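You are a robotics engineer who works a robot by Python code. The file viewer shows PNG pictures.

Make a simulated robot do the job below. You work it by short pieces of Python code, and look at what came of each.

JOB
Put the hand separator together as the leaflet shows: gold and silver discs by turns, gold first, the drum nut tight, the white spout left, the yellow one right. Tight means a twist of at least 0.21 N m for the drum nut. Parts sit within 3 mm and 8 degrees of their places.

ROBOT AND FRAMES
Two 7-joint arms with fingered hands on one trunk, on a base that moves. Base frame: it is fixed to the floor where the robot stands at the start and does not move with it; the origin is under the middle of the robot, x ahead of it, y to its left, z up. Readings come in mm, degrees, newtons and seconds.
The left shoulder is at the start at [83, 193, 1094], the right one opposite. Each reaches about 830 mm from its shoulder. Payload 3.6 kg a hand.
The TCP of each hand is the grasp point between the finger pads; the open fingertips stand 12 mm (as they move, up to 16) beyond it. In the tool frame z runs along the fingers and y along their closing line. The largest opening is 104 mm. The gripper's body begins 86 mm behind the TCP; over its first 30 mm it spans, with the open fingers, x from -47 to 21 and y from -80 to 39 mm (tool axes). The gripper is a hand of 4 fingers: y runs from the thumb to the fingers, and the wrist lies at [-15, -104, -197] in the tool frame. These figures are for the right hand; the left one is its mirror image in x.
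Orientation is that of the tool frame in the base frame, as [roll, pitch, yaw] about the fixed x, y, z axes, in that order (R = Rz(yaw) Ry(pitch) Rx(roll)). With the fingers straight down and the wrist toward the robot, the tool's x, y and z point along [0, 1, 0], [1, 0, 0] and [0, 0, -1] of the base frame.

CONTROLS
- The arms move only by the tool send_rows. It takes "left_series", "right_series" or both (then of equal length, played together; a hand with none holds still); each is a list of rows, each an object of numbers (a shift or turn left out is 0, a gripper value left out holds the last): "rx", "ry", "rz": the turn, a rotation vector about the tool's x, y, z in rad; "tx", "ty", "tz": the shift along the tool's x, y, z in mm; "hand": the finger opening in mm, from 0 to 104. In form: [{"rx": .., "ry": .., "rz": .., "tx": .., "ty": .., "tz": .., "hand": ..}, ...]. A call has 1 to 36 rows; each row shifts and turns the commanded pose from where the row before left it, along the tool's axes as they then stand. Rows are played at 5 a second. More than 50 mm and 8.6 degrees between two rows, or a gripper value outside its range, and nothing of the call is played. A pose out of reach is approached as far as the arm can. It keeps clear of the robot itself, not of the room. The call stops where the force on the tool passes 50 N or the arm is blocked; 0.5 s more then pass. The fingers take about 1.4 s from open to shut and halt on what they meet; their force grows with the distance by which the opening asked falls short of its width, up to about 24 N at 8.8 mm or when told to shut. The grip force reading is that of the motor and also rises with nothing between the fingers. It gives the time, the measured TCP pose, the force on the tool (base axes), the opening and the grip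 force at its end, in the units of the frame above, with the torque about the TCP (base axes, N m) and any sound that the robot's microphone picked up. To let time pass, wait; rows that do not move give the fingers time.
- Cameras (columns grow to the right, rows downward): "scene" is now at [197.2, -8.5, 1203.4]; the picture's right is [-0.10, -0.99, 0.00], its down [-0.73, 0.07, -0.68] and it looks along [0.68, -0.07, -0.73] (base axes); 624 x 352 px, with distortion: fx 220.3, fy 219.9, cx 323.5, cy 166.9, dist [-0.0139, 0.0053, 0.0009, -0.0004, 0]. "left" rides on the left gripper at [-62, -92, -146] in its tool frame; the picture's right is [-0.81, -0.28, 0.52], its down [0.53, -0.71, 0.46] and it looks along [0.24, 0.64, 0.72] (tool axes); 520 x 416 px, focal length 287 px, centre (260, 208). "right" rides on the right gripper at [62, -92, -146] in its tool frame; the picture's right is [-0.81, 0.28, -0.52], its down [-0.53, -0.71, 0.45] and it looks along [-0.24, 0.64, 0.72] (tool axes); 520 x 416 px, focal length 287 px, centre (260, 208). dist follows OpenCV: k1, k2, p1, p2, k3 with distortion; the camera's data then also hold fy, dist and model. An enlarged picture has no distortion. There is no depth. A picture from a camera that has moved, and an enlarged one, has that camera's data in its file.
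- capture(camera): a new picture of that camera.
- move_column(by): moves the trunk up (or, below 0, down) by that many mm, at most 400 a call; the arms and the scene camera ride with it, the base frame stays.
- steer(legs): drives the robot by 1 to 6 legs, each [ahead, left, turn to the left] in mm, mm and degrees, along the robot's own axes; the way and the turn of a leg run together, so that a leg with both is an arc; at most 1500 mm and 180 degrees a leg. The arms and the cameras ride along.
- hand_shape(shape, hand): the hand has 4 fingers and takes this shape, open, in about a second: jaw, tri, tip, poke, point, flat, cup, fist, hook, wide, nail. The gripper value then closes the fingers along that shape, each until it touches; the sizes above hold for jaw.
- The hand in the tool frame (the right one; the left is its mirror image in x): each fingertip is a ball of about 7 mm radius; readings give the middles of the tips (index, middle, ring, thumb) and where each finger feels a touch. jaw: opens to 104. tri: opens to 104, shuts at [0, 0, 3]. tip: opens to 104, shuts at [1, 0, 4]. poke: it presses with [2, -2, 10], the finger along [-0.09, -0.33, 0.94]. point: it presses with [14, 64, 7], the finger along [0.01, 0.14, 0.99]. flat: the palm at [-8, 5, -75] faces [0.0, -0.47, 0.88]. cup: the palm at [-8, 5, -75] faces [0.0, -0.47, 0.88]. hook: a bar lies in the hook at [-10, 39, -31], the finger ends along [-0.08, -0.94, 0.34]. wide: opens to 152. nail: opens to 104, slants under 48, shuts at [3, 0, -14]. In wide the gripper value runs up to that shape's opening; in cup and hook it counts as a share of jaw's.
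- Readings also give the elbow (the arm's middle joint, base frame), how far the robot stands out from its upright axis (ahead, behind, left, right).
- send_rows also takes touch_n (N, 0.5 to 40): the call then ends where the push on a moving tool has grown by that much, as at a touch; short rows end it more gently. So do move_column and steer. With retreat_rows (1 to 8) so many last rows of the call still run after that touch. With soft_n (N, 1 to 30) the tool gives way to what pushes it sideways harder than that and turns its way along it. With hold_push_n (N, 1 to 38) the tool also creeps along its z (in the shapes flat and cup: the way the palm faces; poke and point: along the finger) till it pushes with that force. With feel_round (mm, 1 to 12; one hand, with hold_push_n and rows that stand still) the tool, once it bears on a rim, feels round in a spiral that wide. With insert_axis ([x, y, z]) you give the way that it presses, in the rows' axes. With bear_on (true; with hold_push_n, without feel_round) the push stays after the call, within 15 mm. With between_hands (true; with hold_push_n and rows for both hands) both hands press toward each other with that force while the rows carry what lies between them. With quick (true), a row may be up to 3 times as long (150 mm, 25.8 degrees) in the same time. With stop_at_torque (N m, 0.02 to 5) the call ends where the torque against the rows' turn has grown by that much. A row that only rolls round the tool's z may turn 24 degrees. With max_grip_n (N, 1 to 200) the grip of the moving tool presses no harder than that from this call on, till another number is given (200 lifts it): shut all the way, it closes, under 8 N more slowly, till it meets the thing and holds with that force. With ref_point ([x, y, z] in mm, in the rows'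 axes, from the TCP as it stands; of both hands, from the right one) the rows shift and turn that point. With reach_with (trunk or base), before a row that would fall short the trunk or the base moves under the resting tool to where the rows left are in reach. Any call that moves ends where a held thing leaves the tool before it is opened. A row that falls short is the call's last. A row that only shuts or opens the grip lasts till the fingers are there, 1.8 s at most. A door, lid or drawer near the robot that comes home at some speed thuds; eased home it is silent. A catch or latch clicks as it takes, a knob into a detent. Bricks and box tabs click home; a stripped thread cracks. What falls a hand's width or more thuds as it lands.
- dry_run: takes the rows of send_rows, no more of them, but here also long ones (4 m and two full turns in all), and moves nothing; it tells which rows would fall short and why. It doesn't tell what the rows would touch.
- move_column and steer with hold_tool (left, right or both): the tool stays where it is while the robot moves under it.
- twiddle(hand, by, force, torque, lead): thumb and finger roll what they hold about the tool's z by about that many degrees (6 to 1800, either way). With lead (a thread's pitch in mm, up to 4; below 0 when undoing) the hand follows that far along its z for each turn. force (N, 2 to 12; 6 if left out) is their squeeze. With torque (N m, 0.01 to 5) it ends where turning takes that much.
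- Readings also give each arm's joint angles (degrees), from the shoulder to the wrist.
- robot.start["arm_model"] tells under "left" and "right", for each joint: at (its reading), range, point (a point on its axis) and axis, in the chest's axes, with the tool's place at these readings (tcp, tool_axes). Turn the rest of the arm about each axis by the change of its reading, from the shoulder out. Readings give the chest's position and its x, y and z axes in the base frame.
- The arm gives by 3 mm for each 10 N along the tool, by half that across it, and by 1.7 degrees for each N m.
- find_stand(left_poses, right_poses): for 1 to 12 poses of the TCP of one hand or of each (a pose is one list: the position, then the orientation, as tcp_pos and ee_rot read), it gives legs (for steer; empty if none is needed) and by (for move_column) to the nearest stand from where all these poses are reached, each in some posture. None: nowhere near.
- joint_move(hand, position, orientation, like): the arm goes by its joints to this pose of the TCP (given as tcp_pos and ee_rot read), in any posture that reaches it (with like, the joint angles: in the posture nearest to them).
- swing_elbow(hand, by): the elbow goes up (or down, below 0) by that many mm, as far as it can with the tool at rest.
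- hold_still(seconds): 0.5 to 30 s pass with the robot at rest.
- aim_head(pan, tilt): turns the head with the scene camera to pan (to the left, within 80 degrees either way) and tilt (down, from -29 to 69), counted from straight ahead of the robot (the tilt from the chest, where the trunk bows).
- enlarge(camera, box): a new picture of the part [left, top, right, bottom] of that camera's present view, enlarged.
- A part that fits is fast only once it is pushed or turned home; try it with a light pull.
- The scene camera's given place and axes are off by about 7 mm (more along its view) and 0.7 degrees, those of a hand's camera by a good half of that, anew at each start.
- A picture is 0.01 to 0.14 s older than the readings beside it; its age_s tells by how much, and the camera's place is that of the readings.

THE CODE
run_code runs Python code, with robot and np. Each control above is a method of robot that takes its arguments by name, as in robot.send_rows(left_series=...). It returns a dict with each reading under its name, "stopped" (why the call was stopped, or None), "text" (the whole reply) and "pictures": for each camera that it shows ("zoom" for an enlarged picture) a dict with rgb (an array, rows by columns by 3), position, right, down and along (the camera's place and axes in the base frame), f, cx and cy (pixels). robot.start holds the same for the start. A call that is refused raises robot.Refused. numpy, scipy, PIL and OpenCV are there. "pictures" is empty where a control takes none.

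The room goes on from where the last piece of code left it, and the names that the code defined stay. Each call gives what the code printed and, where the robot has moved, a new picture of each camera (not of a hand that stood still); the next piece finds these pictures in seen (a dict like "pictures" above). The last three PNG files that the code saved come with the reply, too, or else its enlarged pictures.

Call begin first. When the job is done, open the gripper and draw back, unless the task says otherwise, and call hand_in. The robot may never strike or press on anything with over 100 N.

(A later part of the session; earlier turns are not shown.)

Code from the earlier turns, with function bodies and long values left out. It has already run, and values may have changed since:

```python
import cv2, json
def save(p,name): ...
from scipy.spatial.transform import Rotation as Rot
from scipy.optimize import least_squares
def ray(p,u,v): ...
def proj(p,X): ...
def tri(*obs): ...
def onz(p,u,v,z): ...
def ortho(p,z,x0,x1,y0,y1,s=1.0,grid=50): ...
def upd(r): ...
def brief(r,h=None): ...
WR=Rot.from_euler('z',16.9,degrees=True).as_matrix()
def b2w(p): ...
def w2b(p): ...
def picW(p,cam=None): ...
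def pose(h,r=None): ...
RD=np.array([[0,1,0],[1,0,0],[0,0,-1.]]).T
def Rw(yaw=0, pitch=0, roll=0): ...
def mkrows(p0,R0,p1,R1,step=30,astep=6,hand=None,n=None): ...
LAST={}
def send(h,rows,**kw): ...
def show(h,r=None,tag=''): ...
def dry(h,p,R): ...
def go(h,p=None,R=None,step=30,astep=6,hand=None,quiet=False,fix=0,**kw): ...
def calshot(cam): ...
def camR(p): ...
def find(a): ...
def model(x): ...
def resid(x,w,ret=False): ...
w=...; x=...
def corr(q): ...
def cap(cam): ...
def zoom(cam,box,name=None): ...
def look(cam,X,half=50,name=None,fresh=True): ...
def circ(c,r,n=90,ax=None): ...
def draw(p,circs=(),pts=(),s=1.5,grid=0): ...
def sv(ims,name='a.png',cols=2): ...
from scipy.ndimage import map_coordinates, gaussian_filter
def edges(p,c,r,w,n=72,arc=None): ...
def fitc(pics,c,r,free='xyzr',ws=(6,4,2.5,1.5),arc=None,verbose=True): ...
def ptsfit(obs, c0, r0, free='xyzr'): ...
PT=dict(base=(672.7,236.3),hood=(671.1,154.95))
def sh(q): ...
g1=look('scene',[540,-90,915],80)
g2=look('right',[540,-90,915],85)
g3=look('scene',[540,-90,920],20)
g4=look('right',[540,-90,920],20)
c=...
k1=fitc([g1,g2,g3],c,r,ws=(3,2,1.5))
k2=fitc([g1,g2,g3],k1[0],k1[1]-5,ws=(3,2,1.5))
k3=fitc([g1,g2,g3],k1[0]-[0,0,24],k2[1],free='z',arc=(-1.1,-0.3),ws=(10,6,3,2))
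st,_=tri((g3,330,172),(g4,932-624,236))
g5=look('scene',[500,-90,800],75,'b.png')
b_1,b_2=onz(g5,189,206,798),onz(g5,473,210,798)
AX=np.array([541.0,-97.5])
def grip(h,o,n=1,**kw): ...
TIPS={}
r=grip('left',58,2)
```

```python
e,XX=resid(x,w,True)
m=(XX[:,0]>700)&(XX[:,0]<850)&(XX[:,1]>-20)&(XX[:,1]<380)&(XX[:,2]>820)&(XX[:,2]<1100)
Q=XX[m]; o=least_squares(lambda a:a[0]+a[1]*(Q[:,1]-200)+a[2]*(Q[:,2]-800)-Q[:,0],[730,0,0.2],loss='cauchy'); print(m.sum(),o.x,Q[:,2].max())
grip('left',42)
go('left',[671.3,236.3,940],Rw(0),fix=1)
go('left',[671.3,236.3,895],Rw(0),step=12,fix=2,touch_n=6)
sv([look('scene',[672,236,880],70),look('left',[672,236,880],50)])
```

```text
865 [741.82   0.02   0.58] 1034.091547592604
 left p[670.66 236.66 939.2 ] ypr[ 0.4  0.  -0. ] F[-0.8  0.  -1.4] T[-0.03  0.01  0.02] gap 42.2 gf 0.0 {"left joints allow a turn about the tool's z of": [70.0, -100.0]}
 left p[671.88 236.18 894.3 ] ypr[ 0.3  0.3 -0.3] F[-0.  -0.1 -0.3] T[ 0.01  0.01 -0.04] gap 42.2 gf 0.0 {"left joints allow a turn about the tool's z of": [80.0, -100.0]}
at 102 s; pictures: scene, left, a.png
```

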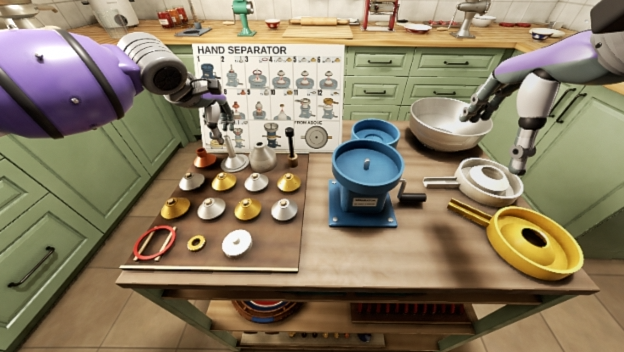

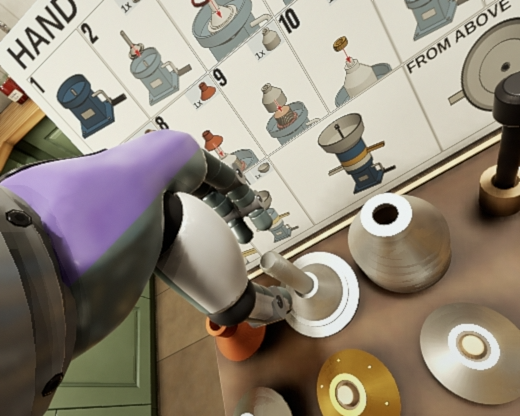

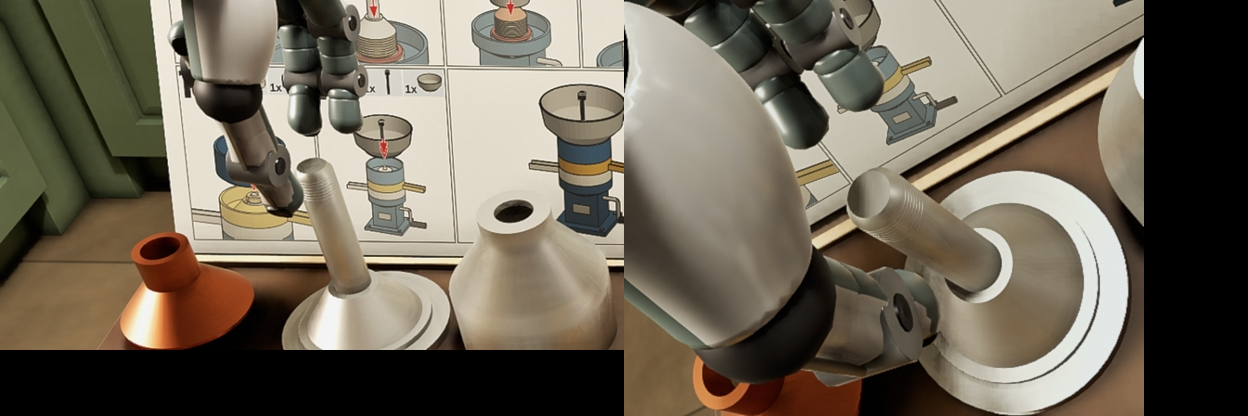

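```python
go('left',[671.3,236.3,862],Rw(0),step=10,fix=1,touch_n=5)
r=grip('left',0,3,max_grip_n=14); show('left'); print(r['left_fingertips'],{k:v for k,v in r.items() if 'touch' in k})
p,R=pose('left')
go('left',p+[0,0,30],R,step=8)
r=upd(robot.hold_still(seconds=1)); print(r['left_mean force'])
sv([look('scene',[672,236,870],70),look('left',[672,236,850],55)])
```

```text
left p[670.44 235.26 862.1 ] ypr[-0.  -0.2  0. ] F[0.5 0.2 0.5] T[ 0.02 -0.01 -0.01] gap 42.2 gf 0.0 {"left joints allow a turn about the tool's z of": [70.0, -100.0]}
 left p[670.47 235.36 861.7 ] ypr[-0.  -0.2  0. ] F[ 0.1 -0.7 -0.5] T[-0.   -0.05  0.  ] gap 10.5 gf 9.9 {'left_mean force': [0.12, -0.16, 0.02], 'left_touch': [[-4.3, 6.7, 3.0], [7.4, 12.0, 2.9], None, [0.8, -2.8, 2.1]], 'right_mean force': [-0.23, 0.09, 0.06], "left joints allow a turn about the tool's z of": [70.0, -100.0]}
[[-9.5, 8.0, 2.5], [8.8, 15.6, 3.0], [25.6, -7.4, -60.9], [0.1, -9.7, 1.9]] {'left_touch': [[-4.3, 6.7, 3.0], [7.4, 12.0, 2.9], None, [0.8, -2.8, 2.1]]}
 left p[669.62 235.3  892.8 ] ypr[-0.  -0.2  0. ] F[ 0.2 -0.1 -1.1] T[ 0.02 -0.01  0.  ] gap 9.9 gf 14.5 {'left_touch': [[-4.0, 5.6, 2.8], [7.3, 11.6, 2.8], None, [1.0, -2.7, 1.6]], "left joints allow a turn about the tool's z of": [80.0, -100.0]}
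[-0.04, -0.03, -1.48]
at 109 s; pictures: scene, left, a.png
```

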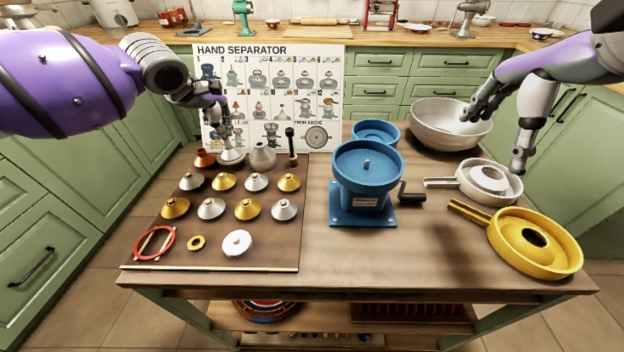

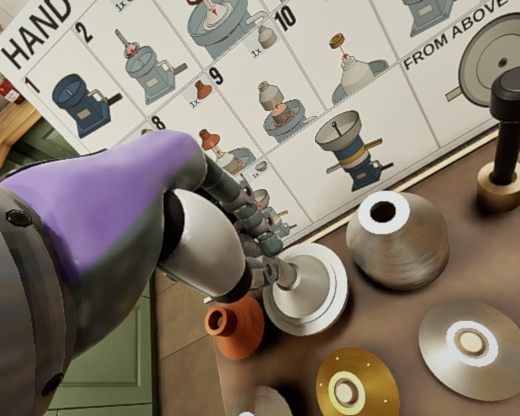

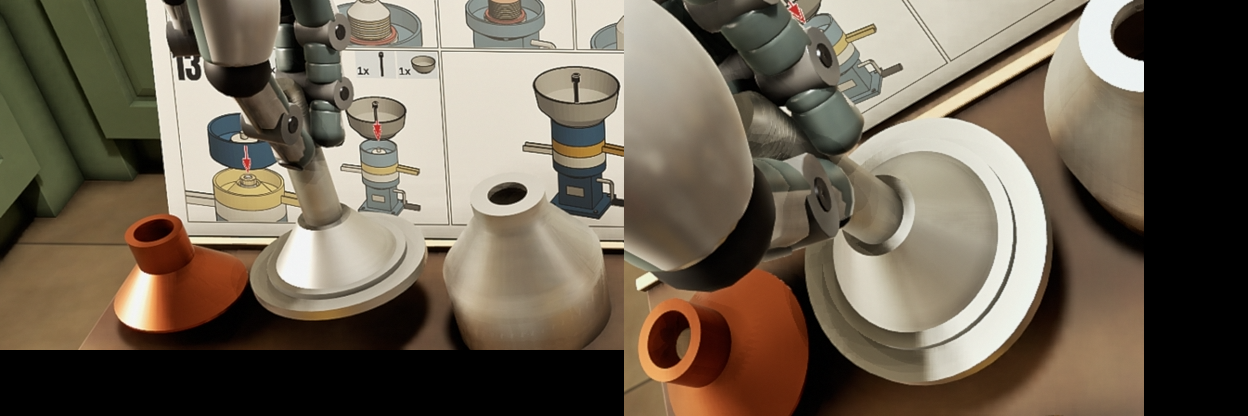

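```python
def tiltR(a): return Rot.from_rotvec(np.radians([a[0],a[1],0])).as_matrix()
def edgesP(p,P,w,c=None,arc=None):
    if '_g' not in p: p['_g']=gaussian_filter(p['rgb'].astype(np.float32),(0.7,0.7,0))
    n=len(P);g=p['_g']; uv=proj(p,P); tg=np.roll(uv,-1,0)-np.roll(uv,1,0); nr=np.stack([tg[:,1],-tg[:,0]],1); nr/=np.linalg.norm(nr,axis=1,keepdims=True)
    s=np.arange(-w-1,w+1.01,0.25); Q=uv[:,None]+s[None,:,None]*nr[:,None]
    V=np.stack([map_coordinates(g[...,k],[Q[...,1],Q[...,0]],order=1,mode='nearest') for k in range(3)],-1)
    G=np.linalg.norm(V[:,4:]-V[:,:-4],axis=2); s=s[2:-2]
    k=(G*np.exp(-0.5*(s/w)**2)).argmax(1); st=G[np.arange(n),k]
    H,Wd=g.shape[:2]; ok=(uv[:,0]>3)&(uv[:,0]<Wd-4)&(uv[:,1]>3)&(uv[:,1]<H-4)&(st>5)
    if arc is not None:
        c=P.mean(0); v=p['position'][:2]-c[:2]; v/=np.linalg.norm(v); d=P[:,:2]-c[:2]; cs=d@v/np.linalg.norm(d,axis=1)
        ok&=(cs>arc[0])&(cs<arc[1])
    return uv+s[k][:,None]*nr,nr,ok,np.minimum(st/25,1)
def mpts(v,mod,n=72):
    R=tiltR(v[3:5]); return [circ(v[:3]+R[:,2]*m[1],m[0],n,R) for m in mod]
def fitm(pics,mod,v0,free=(0,1,2,3,4),ws=(8,5,3,2,1.5),verbose=True):
    v=np.array(list(v0)+[0]*(5-len(v0)),float); idx=list(free)
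    for w_ in ws:
        Ps=mpts(v,mod); E=[[edgesP(p,P,w_,arc=m[2] if len(m)>2 else None) for P,m in zip(Ps,mod)] for p in pics]
        def f(y):
            u=v.copy();u[idx]=y; Ps=mpts(u,mod)
            return np.concatenate([(((proj(p,P)-e[0])*e[1]).sum(1)*e[3])[e[2]] for p,Ep in zip(pics,E) for P,e in zip(Ps,Ep)])
        o=least_squares(f,v[idx],loss='cauchy',f_scale=max(0.4,w_/5),x_scale=1.0,diff_step=None); v[idx]=o.x
    q=np.mean(np.abs(o.fun)<0.6)
    if verbose: print('fit',v,'inl %.2f'%q,len(o.fun))
    fitm.q=q
    return v
def ptsm(obs,mod,v0,free=(0,1,2,3,4)):
    # obs: (pic, circle index, [uv])
    v=np.array(list(v0)+[0]*(5-len(v0)),float); idx=list(free)
    def f(y):
        u=v.copy();u[idx]=y;R=tiltR(u[3:5]);out=[]
        for p,k,qs in obs:
            c=u[:3]+R[:,2]*mod[k][1]
            for q in qs:
                o,d=ray(p,*q); X=o+d*((c-o)@R[:,2])/(d@R[:,2]); out.append(np.linalg.norm(X-c)-mod[k][0])
        return out
    o=least_squares(f,v[idx]); v[idx]=o.x; print('pts',v,np.abs(o.fun).max().round(2)); return v
def drawm(p,mod,v,s=1.5,pts=()):
    im=draw(p,(),pts,s)
    for P in mpts(np.array(list(v)+[0]*(5-len(v)),float),mod,48):
        for u,w_ in proj(p,P):
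            if abs(u)<5000 and abs(w_)<5000: cv2.circle(im,(int((u+.5)*s*8-4),int((w_+.5)*s*8-4)),8,(0,255,0),-1,cv2.LINE_AA,3)
    return im
def inhand(h,v):
    p,R=pose(h); c=R.T@(v[:3]-p); a=R.T@tiltR(v[3:5])[:,2]
    print('in hand',c,'axis',a.round(3),'tilt %.1f'%np.degrees(np.arccos(abs(a[2])))); return c,a
MB=[(37.8,0),(29.65,3.0),(11.1,23.5)]
q1=look('scene',[672,236,870],70);q2=look('left',[672,236,850],55)
v=ptsm([(q1,0,[(250,285),(427,252),(330,313)]),(q2,0,sh([(805,270),(1046,235),(925,118),(925,385)])),(q2,1,sh([(1015,235),(925,348)])),(q2,2,sh([(915,210),(880,255)]))],MB,[672,236,827])
v=fitm([q1,q2],MB,v,ws=(4,3,2,1.5)); HC=inhand('left',v)
sv([drawm(q,MB,v) for q in(q1,q2)])
```

```text
pts [671.46 238.92 823.29  -0.05   2.3 ] 1.21
fit [671.22 238.72 824.81  -0.61   2.94] inl 0.87 371
in hand [ 3.2   1.87 67.59] axis [ 0.01  0.05 -1.  ] tilt 2.8
at 109 s; pictures: a.png
```

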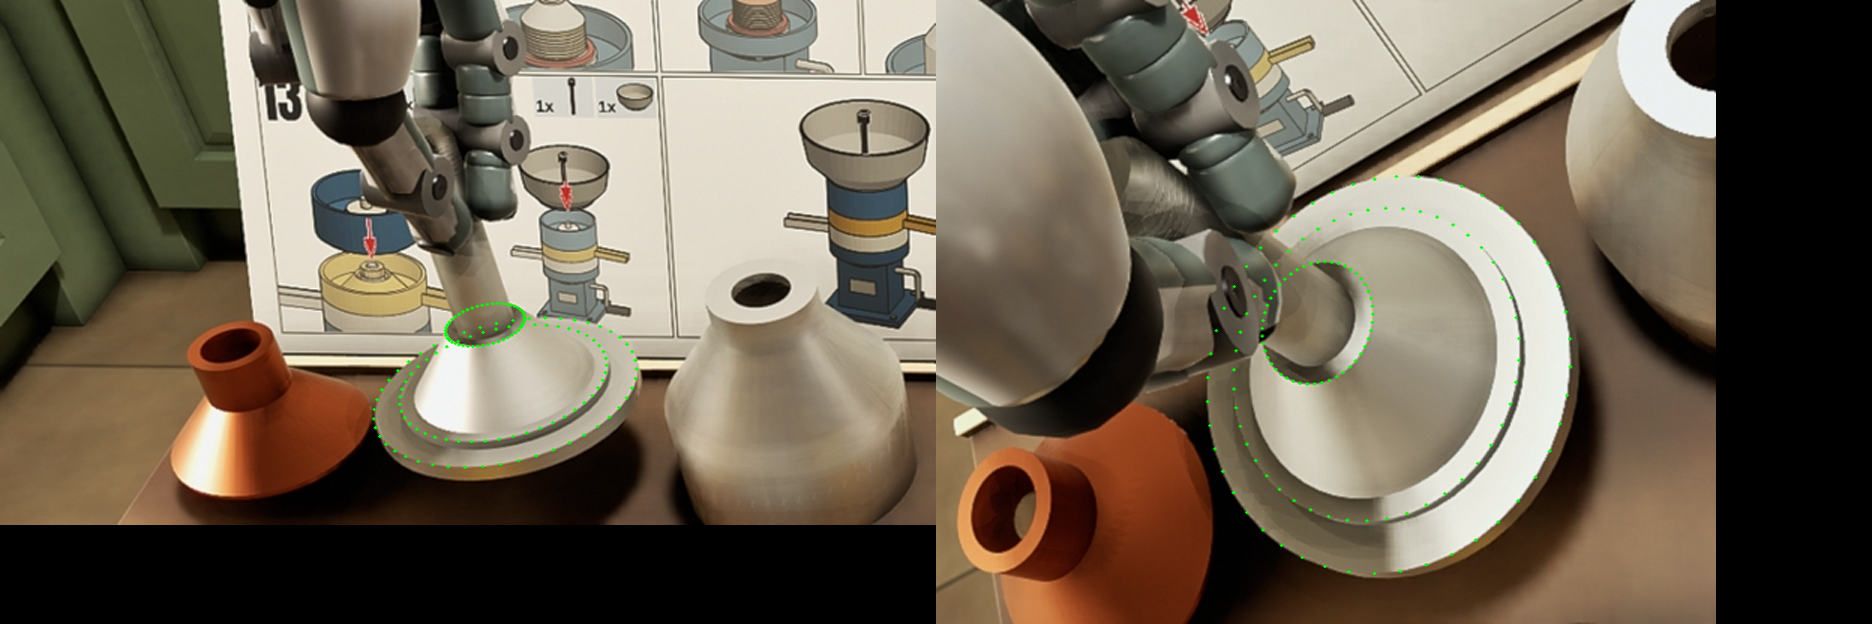

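```python
def level(a,yaw):
    # tool orientation near Rw(yaw) in which the tool-frame axis a points straight up
    R=Rw(yaw); u=R@a; k=np.cross(u,[0,0,1.]); s=np.linalg.norm(k)
    return R if s<1e-9 else Rot.from_rotvec(k/s*np.arctan2(s,u[2])).as_matrix()@R
def place(c,a,target,yaw):
    R=level(a,yaw); return np.array(target,float)-R@c,R
print(dry('right',[500,-320,1010],Rw(20)))
go('right',[500,-320,1010],Rw(20))
p,R=pose('left'); go('left',[640,230,1030],R,step=20)
p,R=place(*HC,[*AX,955],-25); print(p,dry('left',p,R))
go('left',p,R,step=25,fix=1)
q1=look('scene',[*AX,950],60);q2=look('left',[*AX,950],55);q3=look('right',[*AX,950],55)
v=fitm([q1,q2,q3],MB,[*AX,955]); HC=inhand('left',v)
sv([drawm(q,MB,v,1.2) for q in(q1,q2,q3)],cols=3)
```

```text
every row is in reach
right fingertips at the last pose, as now bent (base frame): [[788.0, -352.0, 1007.0], [799.0, -365.0, 1006.0], [809.0, -378.0, 1010.0], [698.0, -427.0, 1008.0]]
 right p[ 498.92 -323.09 1009.3 ] ypr[20.   0.1  0. ] F[-0.3  0.8 -0.4] T[ 0.   -0.03  0.01] gap 103.7 gf 0.1 {'left_touch': [[-3.5, 5.0, 3.4], [7.2, 12.1, 2.8], None, [1.2, -3.3, 2.0]], "right joints allow a turn about the tool's z of": [280.0, 0.0]}
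 left p[ 639.47  232.03 1028.2 ] ypr[-0.  -0.2  0. ] F[ 0.   1.  -0.6] T[-0.01  0.01 -0.01] gap 9.4 gf 14.3 {'left_touch': [[-4.1, 4.5, 2.5], [8.0, 11.5, 3.4], None, [0.8, -3.2, 2.0]], "left joints allow a turn about the tool's z of": [90.0, -110.0]}
[ 534.72  -98.9  1022.38] every row is in reach
left fingertips at the last pose, as now bent (base frame): [[720.0, -178.0, 1021.0], [731.0, -162.0, 1022.0], [711.0, -145.0, 1090.0], [707.0, -168.0, 1022.0]]
 left p[ 535.45  -99.66 1022.1 ] ypr[-25.2   2.8   0.3] F[ 0.2  0.4 -0.5] T[ 0.01 -0.01  0.  ] gap 9.2 gf 14.2 {'left_touch': [[-3.2, 4.9, 3.2], [7.6, 11.0, 2.7], None, [2.0, -2.9, 2.2]], "left joints allow a turn about the tool's z of": [120.0, -100.0]}
fit [545.03 -97.44 954.22  -0.14  -3.06] inl 0.63 521
in hand [ 5.74  4.39 68.2 ] axis [-0.01 -0.   -1.  ] tilt 0.9
at 117 s; pictures: scene, right, left
```

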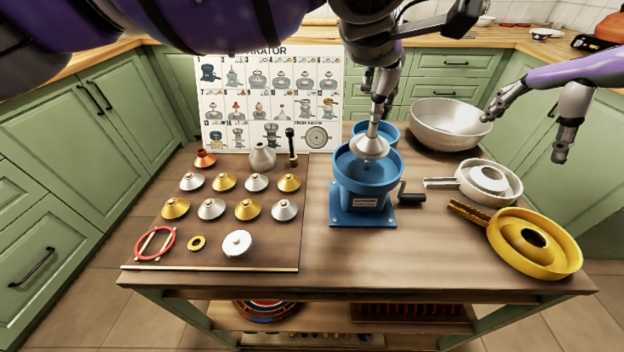

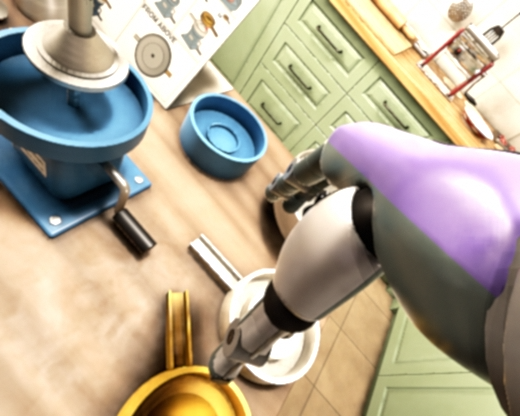

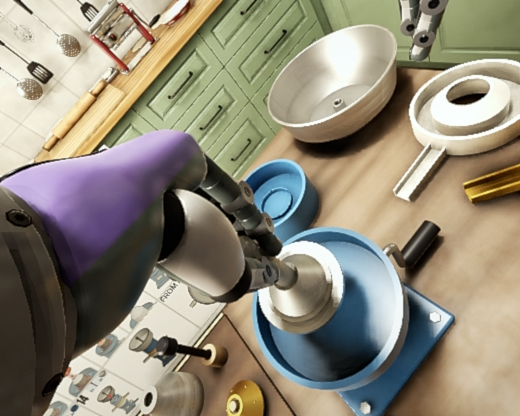

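```python
p,R=place(*HC,[*AX,932],-25)
go('left',p,R,step=10,fix=1)
q1=look('scene',[*AX,930],60);q2=look('left',[*AX,930],55);q3=look('right',[*AX,930],55)
v=fitm([q1,q2,q3],MB,[*AX,932]); HC=inhand('left',v)
for q in(q1,q2,q3): fitm([q],MB,v,free=(0,1),ws=(3,2,1.5))
sv([drawm(q,MB,v,1.) for q in(q1,q2,q3)],cols=3)
```

```text
left p[ 535.28 -101.6  1000.2 ] ypr[-25.   -0.1  -0.6] F[-0.2  0.2 -1. ] T[ 0.    0.01 -0.01] gap 8.9 gf 14.5 {'left_touch': [[-3.3, 5.7, 3.5], [8.1, 11.3, 3.1], None, [2.5, -3.3, 2.5]], "left joints allow a turn about the tool's z of": [110.0, -100.0]}
fit [540.7  -98.33 933.16   0.45  -0.63] inl 0.77 456
in hand [ 5.95  3.65 66.98] axis [-0.02 -0.01 -1.  ] tilt 1.4
fit [540.64 -98.26 933.16   0.45  -0.63] inl 0.92 183
fit [ 540.54 -100.06  933.16    0.45   -0.63] inl 0.67 178
fit [540.76 -98.38 933.16   0.45  -0.63] inl 0.70 162
at 118 s; pictures: scene, left, a.png
```

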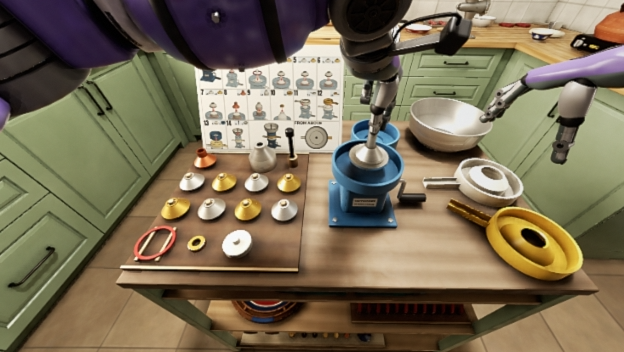

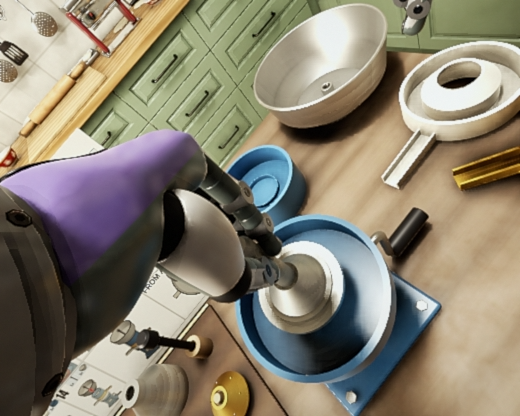

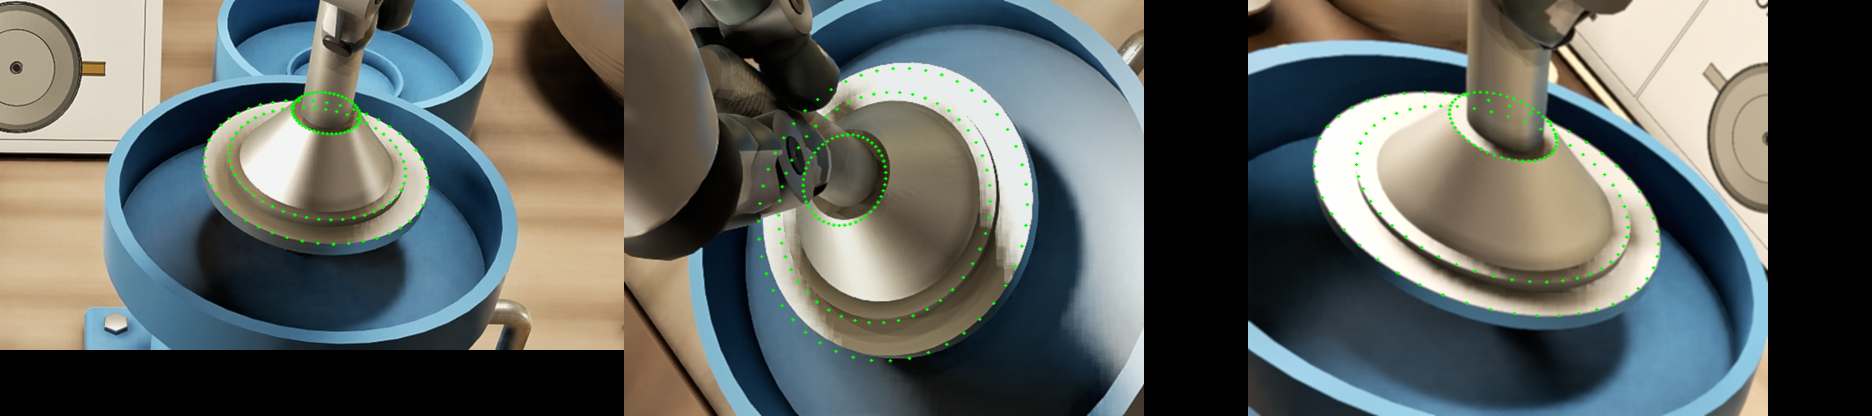

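```python
def rel(h,d,step=10,quiet=False,rot=None,n=None,pad=0,**kw):
    p,R=pose(h); R1=R if rot is None else Rot.from_rotvec(np.radians(rot)).as_matrix()@R
    rows=mkrows(p,R,p+np.array(d,float),R1,step,6,n=n)+[dict(tx=0.0)]*pad
    r=send(h,rows,**kw)
    if not quiet or r['stopped']: show(h,r)
    return r
rel('left',[0.3,0.8,0],pad=2)
rel('left',[0,0,-32],step=2,touch_n=3)
q1=look('scene',[*AX,925],60);q3=look('right',[*AX,925],55)
p,R=pose('left')
v=fitm([q1,q3],MB,p+R@HC[0]); inhand('left',v)
sv([drawm(q,MB,v,1.4) for q in(q1,q3)],cols=3)
```

```text
left p[ 535.34 -101.4  1000.2 ] ypr[-25.   -0.1  -0.6] F[-0.3 -0.1 -1.5] T[ 0.02  0.   -0.01] gap 8.9 gf 13.9 {'left_mean force': [0.9, 0.43, -1.4], 'left_touch': [[-3.4, 5.2, 2.9], [7.8, 11.0, 2.9], None, [2.3, -2.4, 2.2]], 'right_mean force': [-0.03, 0.21, -0.13], "left joints allow a turn about the tool's z of": [120.0, -100.0]}
 left p[ 534.91 -101.8   988.5 ] ypr[-25.   -0.1  -0.6] F[-0.1 -0.1 -0.1] T[-0.04  0.02 -0.05] gap 8.9 gf 14.2 {'stopped': "stopped in row 8 (left hand): the force on the tool changed by as much as was asked; the commanded pose now lies on the row's line, as far along as the tool got", 'left_touch': [[-2.5, 5.0, 2.6], [7.8, 11.0, 3.4], None, [3.0, -2.4, 2.2]], "left joints allow a turn about the tool's z of": [120.0, -100.0], 'stopped in row 8 (left hand)': "the force on the tool changed by as much as was asked; the commanded pose now lies on the row's line, as far along as the tool got"}
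fit [541.77 -97.64 921.15   0.93  -0.91] inl 0.82 348
in hand [ 7.37  4.58 67.27] axis [-0.03 -0.01 -1.  ] tilt 1.9
at 121 s; pictures: scene, left, a.png
```

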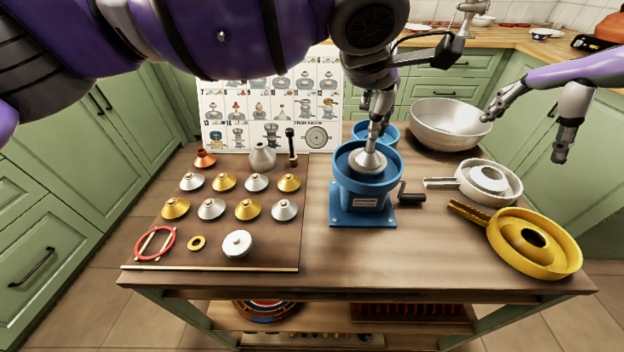

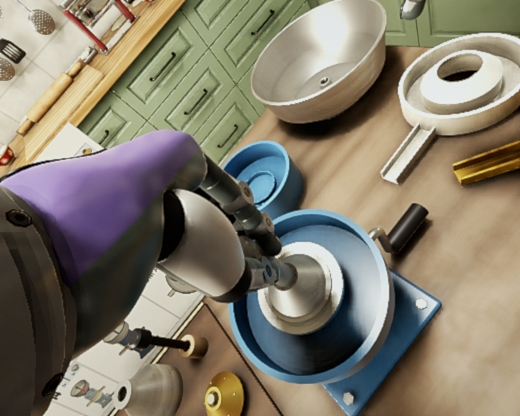

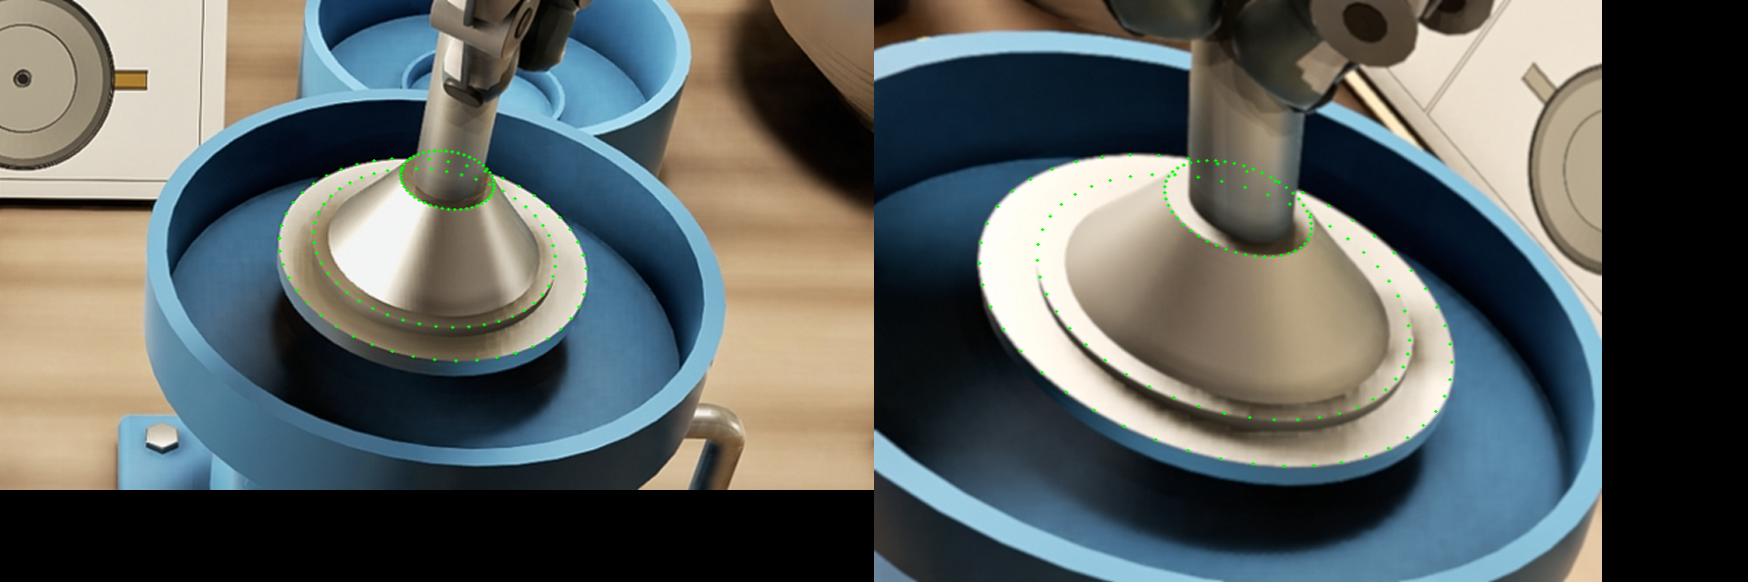

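```python
def twist(h,deg,cw,n=4,dz=0,pad=0,**kw):
    # turn about the vertical line through cw (W frame); deg>0 counter-clockwise seen from above
    p,R=pose(h); c=np.array([cw[0],cw[1],p[2]]); rows=[]
    for i in range(n):
        Q=Rot.from_euler('z',deg/n,degrees=True).as_matrix(); p1=c+Q@(p-c)+[0,0,dz/n]; R1=Q@R
        rows+=mkrows(p,R,p1,R1,n=1); p,R=p1,R1; c[2]=p[2]
    r=send(h,rows+[dict(tx=0.0)]*pad,**kw); return r
_known=('tcp_pos','ee_rot','contact_force','ft_torque','finger_gap','gripper_force','_shape','fingertips','joint angles','elbow','_touch','mean force',"tool's z of")
def show(h,r=None,tag=''):
    r=r or LAST['r']
    p,R=pose(h,r)
    e=Rot.from_matrix(R@RD.T).as_euler('ZYX',degrees=True)
    F=WR.T@np.array(r.get(h+'_mean force',r[h+'_contact_force']));T=WR.T@np.array(r[h+'_ft_torque'])
    extra={k:v for k,v in r.items() if not any(k.endswith(e_) for e_ in _known) and not k.startswith('stopped in') and k not in('pictures','text','trunk travel left (down, up)','robot x, y, heading','stands out','chest position','chest axes','head pan, tilt','clock') and v is not None}
    if 'stopped' in extra: extra['stopped']=extra['stopped'][:110]
    t=r.get(h+'_touch'); t=''.join('-' if q is None else 'x' for q in t) if t else ''
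    print(f"{tag}{h[0]} p{p.round(1)} ypr{np.array([e[0],-e[1],e[2]]).round(1)} F{'m' if h+'_mean force' in r else ''}{F.round(1)} T{T} gap {r[h+'_finger_gap']} gf {r[h+'_gripper_force']} {t} {extra if extra else ''}")
z0=pose('left')[0][2]
for i in range(8):
    r=twist('left',-8,AX,n=4,pad=2,hold_push_n=2.0); show('left')
    if r['stopped'] or pose('left')[0][2]<z0-3.5: break
q1=look('scene',[*AX,925],60);q3=look('right',[*AX,925],55)
p,R=pose('left')
v=fitm([q1,q3],MB,p+R@[7.4,4.6,67.3]); inhand('left',v)
sv([drawm(q,MB,v,1.4) for q in(q1,q3)],cols=3)
```

```text
l p[ 534.  -100.4  989.3] ypr[-32.8  -0.1  -0.5] Fm[0.5 0.1 1. ] T[-0.02 -0.01 -0.02] gap 9.0 gf 14.0 xx-x 
l p[534.4 -98.5 990.1] ypr[-41.2  -0.   -0.4] Fm[-0.1 -0.1  0.3] T[-0.02 -0.03 -0.01] gap 9.0 gf 14.0 xx-x 
l p[533.9 -96.7 990.6] ypr[-49.   -0.1  -0.3] Fm[ 0.3 -0.3  0.9] T[ 0.01 -0.01  0.04] gap 9.0 gf 14.1 xx-x 
l p[534.  -95.8 989.3] ypr[-56.8   0.1  -0.5] Fm[-0.2 -0.3  0.1] T[-0.01  0.    0.  ] gap 9.0 gf 14.0 xx-x 
l p[534.1 -96.  983.9] ypr[-65.2   0.   -0.4] Fm[ 0.4 -0.4 -1.6] T[-0.    0.02  0.  ] gap 8.9 gf 13.6 xx-x 
fit [541.83 -97.48 916.22  -0.13  -1.19] inl 0.82 356
in hand [ 6.91  4.61 67.63] axis [-0.03 -0.01 -1.  ] tilt 1.6
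at 128 s; pictures: scene, left, a.png
```

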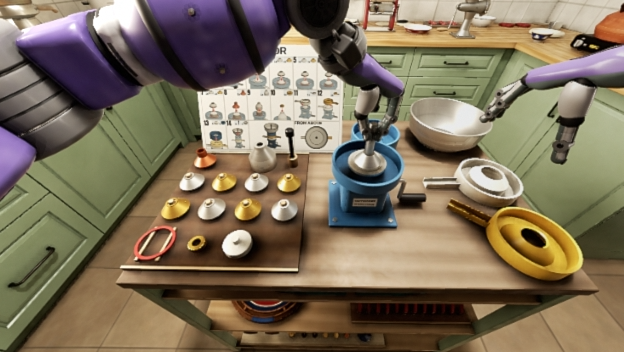

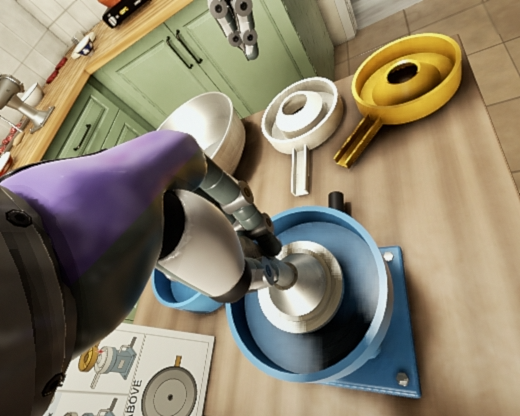

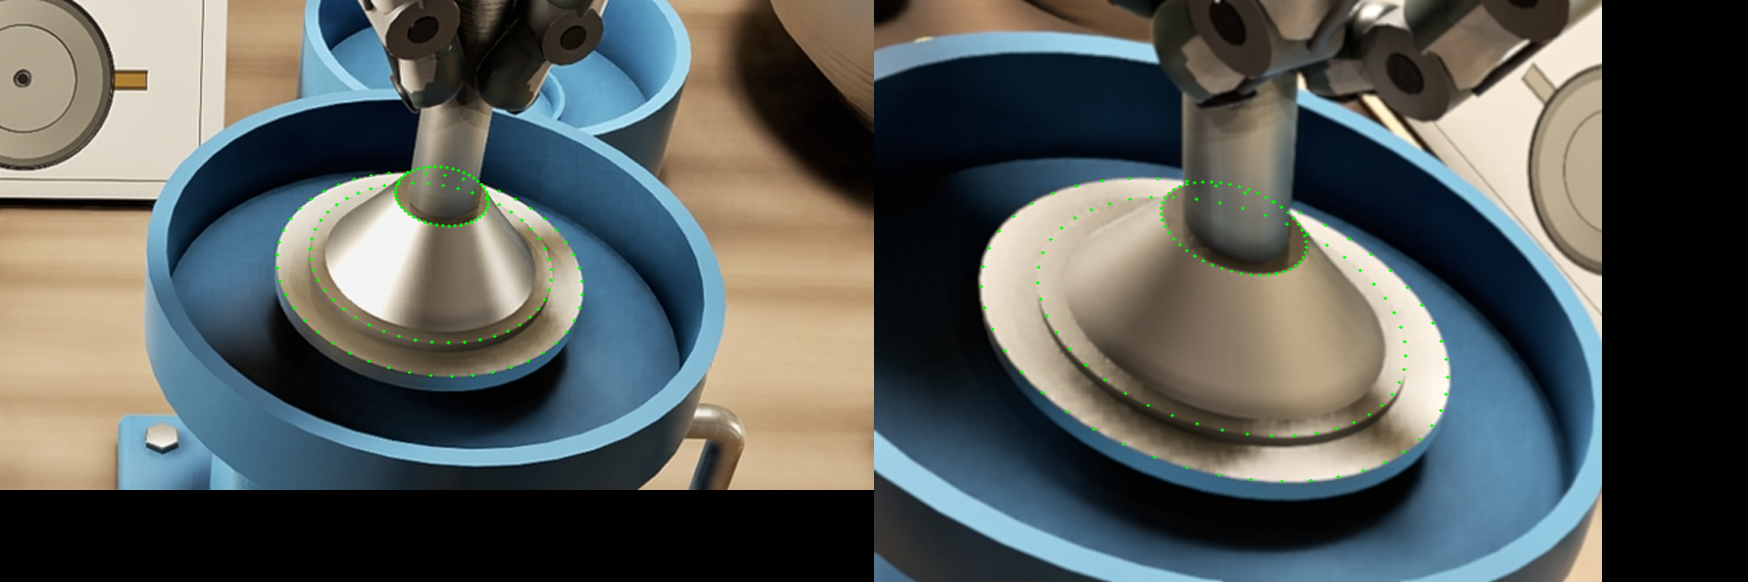

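```python
rel('left',[0,0,-20],step=2,touch_n=5)
r=send('left',[dict(tx=0.0)]*6,hold_push_n=4); show('left')
q1=look('scene',[*AX,925],60);q3=look('right',[*AX,925],55)
p,R=pose('left')
v=fitm([q1,q3],MB,p+R@[7,4.6,67.3]); inhand('left',v)
sv([drawm(q,MB,v,1.4) for q in(q1,q3)],cols=3)
```

```text
l p[534.1 -94.5 973.8] ypr[-65.2   0.   -0.4] F[ 0.3 -0.3  0.6] T[ 0.03  0.   -0.03] gap 9.7 gf 13.4 xx-x {'stopped': 'stopped in row 8 (left hand): the force on the tool changed by as much as was asked; the commanded pose now li'}
l p[534.1 -94.5 973.5] ypr[-65.2  -0.   -0.3] Fm[0.2 0.2 2.1] T[ 0.    0.   -0.01] gap 9.7 gf 14.2 xx-x 
fit [541.91 -97.38 906.67   0.53  -1.63] inl 0.81 362
in hand [ 6.27  5.86 66.8 ] axis [-0.04 -0.   -1.  ] tilt 2.0
at 132 s; pictures: scene, left, a.png
```

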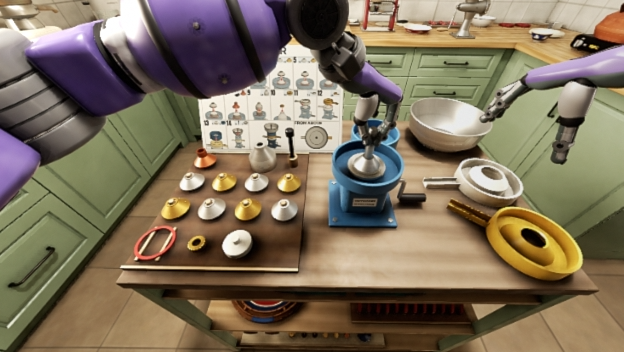

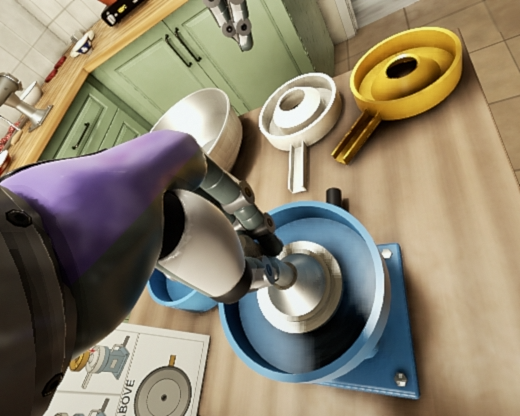

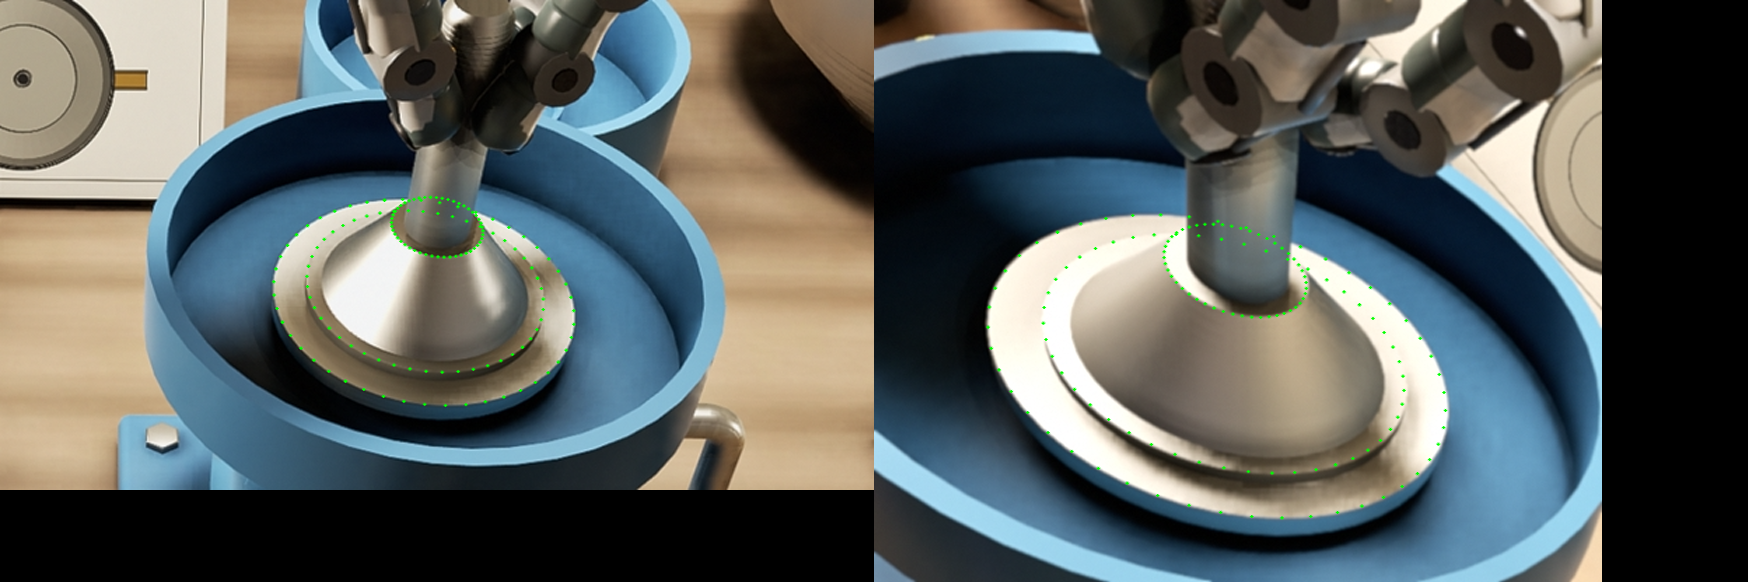

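```python
grip('left',40,2); show('left')
p,R=pose('left'); go('left',[538,-96,1030],R,step=15)
q1=look('scene',[*AX,945],60);q3=look('right',[*AX,945],65);q2=look('left',[*AX,945],60)
MB2=MB+[(6.0,88.0)]
v=fitm([q1,q3],MB,[*AX,906.5]); v=fitm([q2],MB,v,free=(0,1,3,4))
sv([drawm(q,MB2,v,1.) for q in(q1,q3,q2)],cols=3)
```

```text
l p[534.1 -94.4 973.7] ypr[-65.1  -0.1  -0.4] Fm[0.  0.2 0.2] T[0.   0.   0.02] gap 41.0 gf 0.0  
l p[ 538.9  -97.9 1028.8] ypr[-65.1  -0.1  -0.4] F[-0.3  0.7 -0.6] T[-0.04 -0.01  0.03] gap 40.9 gf 0.2  
fit [541.58 -97.53 906.75   0.27  -0.34] inl 0.87 365
fit [540.32 -99.19 906.75  -0.     0.36] inl 0.79 167
at 135 s; pictures: scene, left, a.png
```

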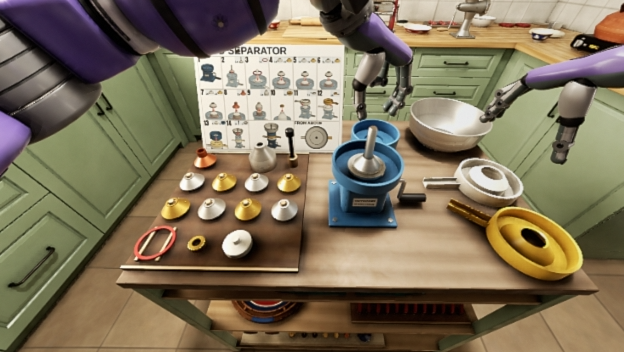

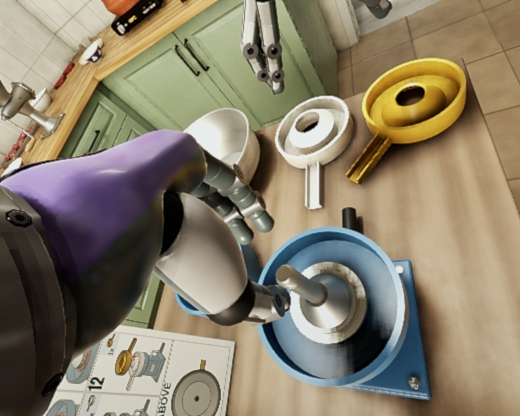

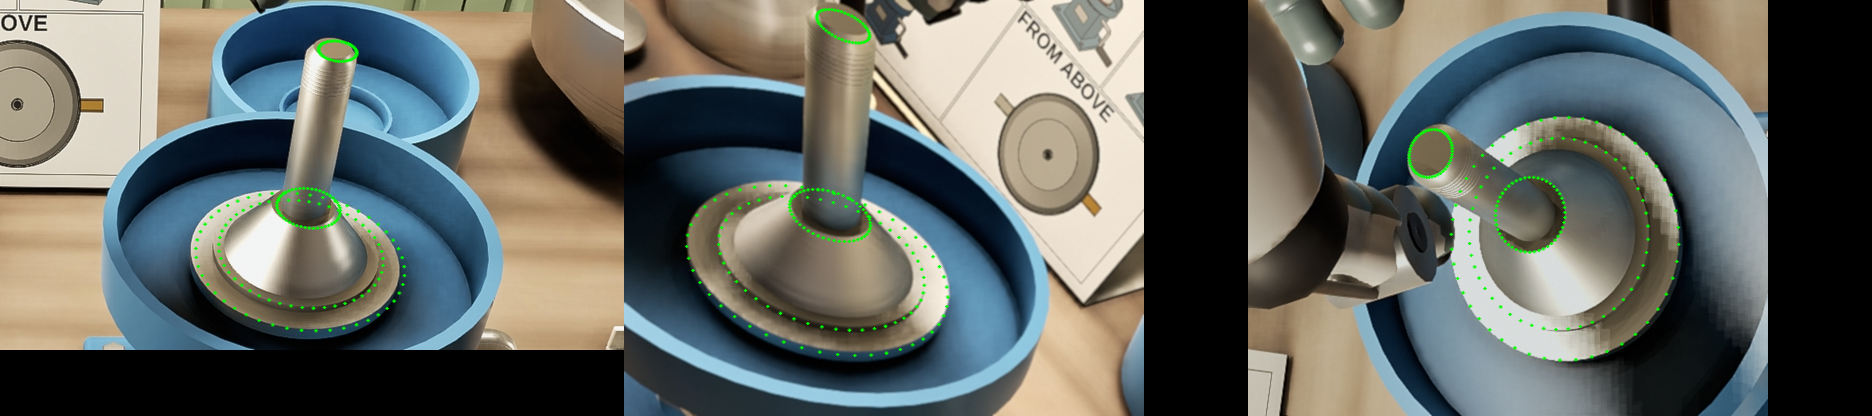

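```python
AXD=np.array([541.4,-97.5])
grip('left',72)
go('left',[540.0,-98.5,1000],Rw(-65),fix=1)
go('left',[540.0,-98.5,945],Rw(-65),step=5,touch_n=3)
r=rel('left',[0,0,-32],step=2,touch_n=2.5)
q1=look('scene',[*AX,965],75);q3=look('right',[*AX,965],85);q2=look('left',[*AX,965],60)
sv([q1,q3,q2],cols=3)
```

```text
l p[540.7 -98.  999.3] ypr[-65.2   0.2   0. ] F[ 0.2 -0.5  0.3] T[-0.01  0.01  0.01] gap 69.2 gf 0.1  
l p[540.  -98.3 945.3] ypr[-65.3  -0.4   0.4] F[-0.8 -0.1 -0.1] T[-0.02 -0.01  0.01] gap 69.2 gf 0.0  
l p[539.  -99.  915.2] ypr[-65.3  -0.3   0.4] F[0.5 0.  0. ] T[-0.04  0.02  0.  ] gap 69.2 gf 0.1
at 144 s; pictures: scene, left, a.png
```

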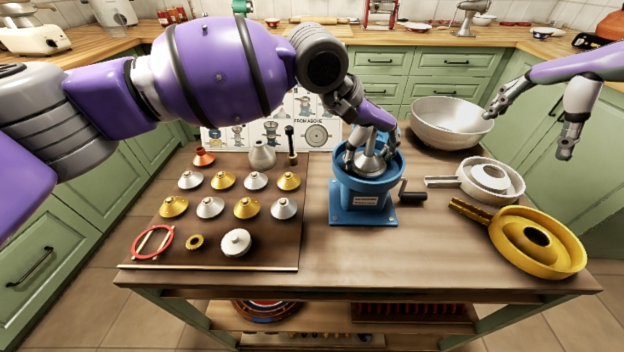

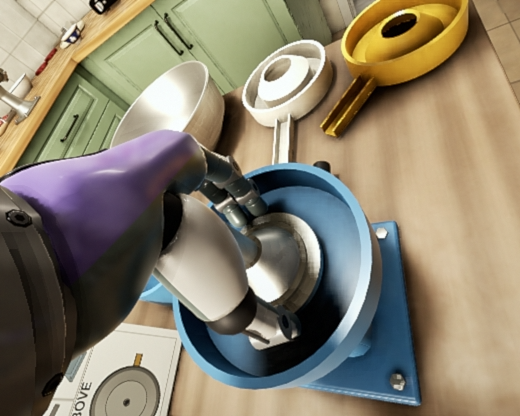

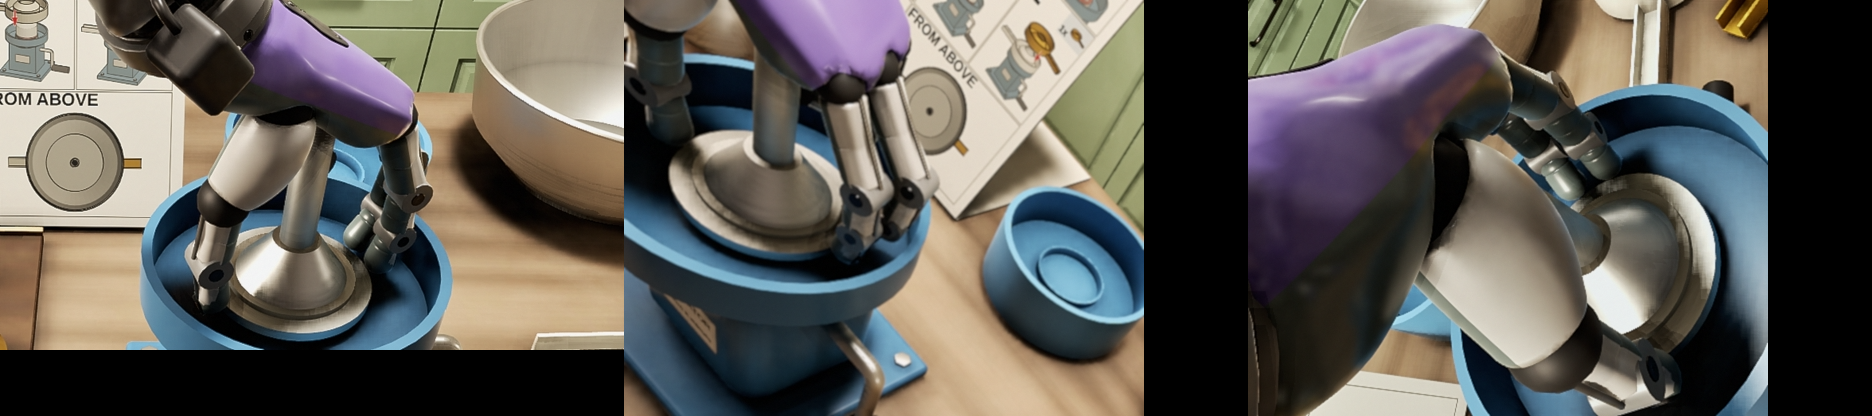

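```python
p,R=pose('left'); go('left',[540,-98,1040],R,step=12,touch_n=6)
go('left',[480,200,1020],Rw(-30),step=35)
go('left',[450,360,1000],Rw(0),step=35)
upd(robot.hold_still(seconds=0.5))
MD=[(28.85,0),(12.0,20.3),(8.3,20.3)]
DG={}
for i in range(2):
    for j in range(4):
        g=np.array([511.6+80*i-1.4*j+0,320.65-81.45*j-1.4*i,803.7])
        qs=[look('scene',g+[0,0,10],40),look('left',g+[0,0,10],45)]
        best=None
        for dx in(-4,0,4):
            v=fitm(qs,MD,g+[dx,0,0],free=(0,1,2),ws=(10,6,3,2,1.5),verbose=False)
            if best is None or fitm.q>best[0]: best=(fitm.q,v)
        DG[i,j]=best[1][:3]; print(i,j,best)
sc_=look('scene',[550,200,810],110)
im=sc_
sv(draw(sc_,[(c,28.85) for c in DG.values()],s=2))
```

```text
l p[ 539.2  -97.3 1037.9] ypr[-65.2  -0.3   0.5] F[-0.4 -0.4 -0.1] T[-0.02 -0.01  0.01] gap 69.2 gf 0.1  
l p[ 479.   201.2 1016.7] ypr[-29.8   0.1  -0.5] F[-0.2 -0.  -0.3] T[ 0.03 -0.01  0.02] gap 69.2 gf 0.0  
l p[ 452.   360.9 1002.5] ypr[ 0.1 -0.   0.1] F[-0.3 -0.  -0.6] T[-0.02 -0.01 -0.06] gap 69.2 gf 0.2  
0 0 (np.float64(0.927570093457944), array([513.35, 322.53, 801.62,   0.  ,   0.  ]))
0 1 (np.float64(0.9221698113207547), array([512.04, 240.63, 801.5 ,   0.  ,   0.  ]))
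0 2 (np.float64(0.8907363420427553), array([510.73, 158.71, 801.36,   0.  ,   0.  ]))
0 3 (np.float64(0.9808612440191388), array([507.13,  76.1 , 804.11,   0.  ,   0.  ]))
1 0 (np.float64(0.9307875894988067), array([595.16, 321.17, 801.7 ,   0.  ,   0.  ]))
1 1 (np.float64(0.897196261682243), array([593.91, 239.32, 801.48,   0.  ,   0.  ]))
1 2 (np.float64(0.8855140186915887), array([592.63, 157.41, 801.4 ,   0.  ,   0.  ]))
1 3 (np.float64(0.8451776649746193), array([591.39,  75.43, 801.21,   0.  ,   0.  ]))
at 153 s; pictures: scene, left, a.png
```

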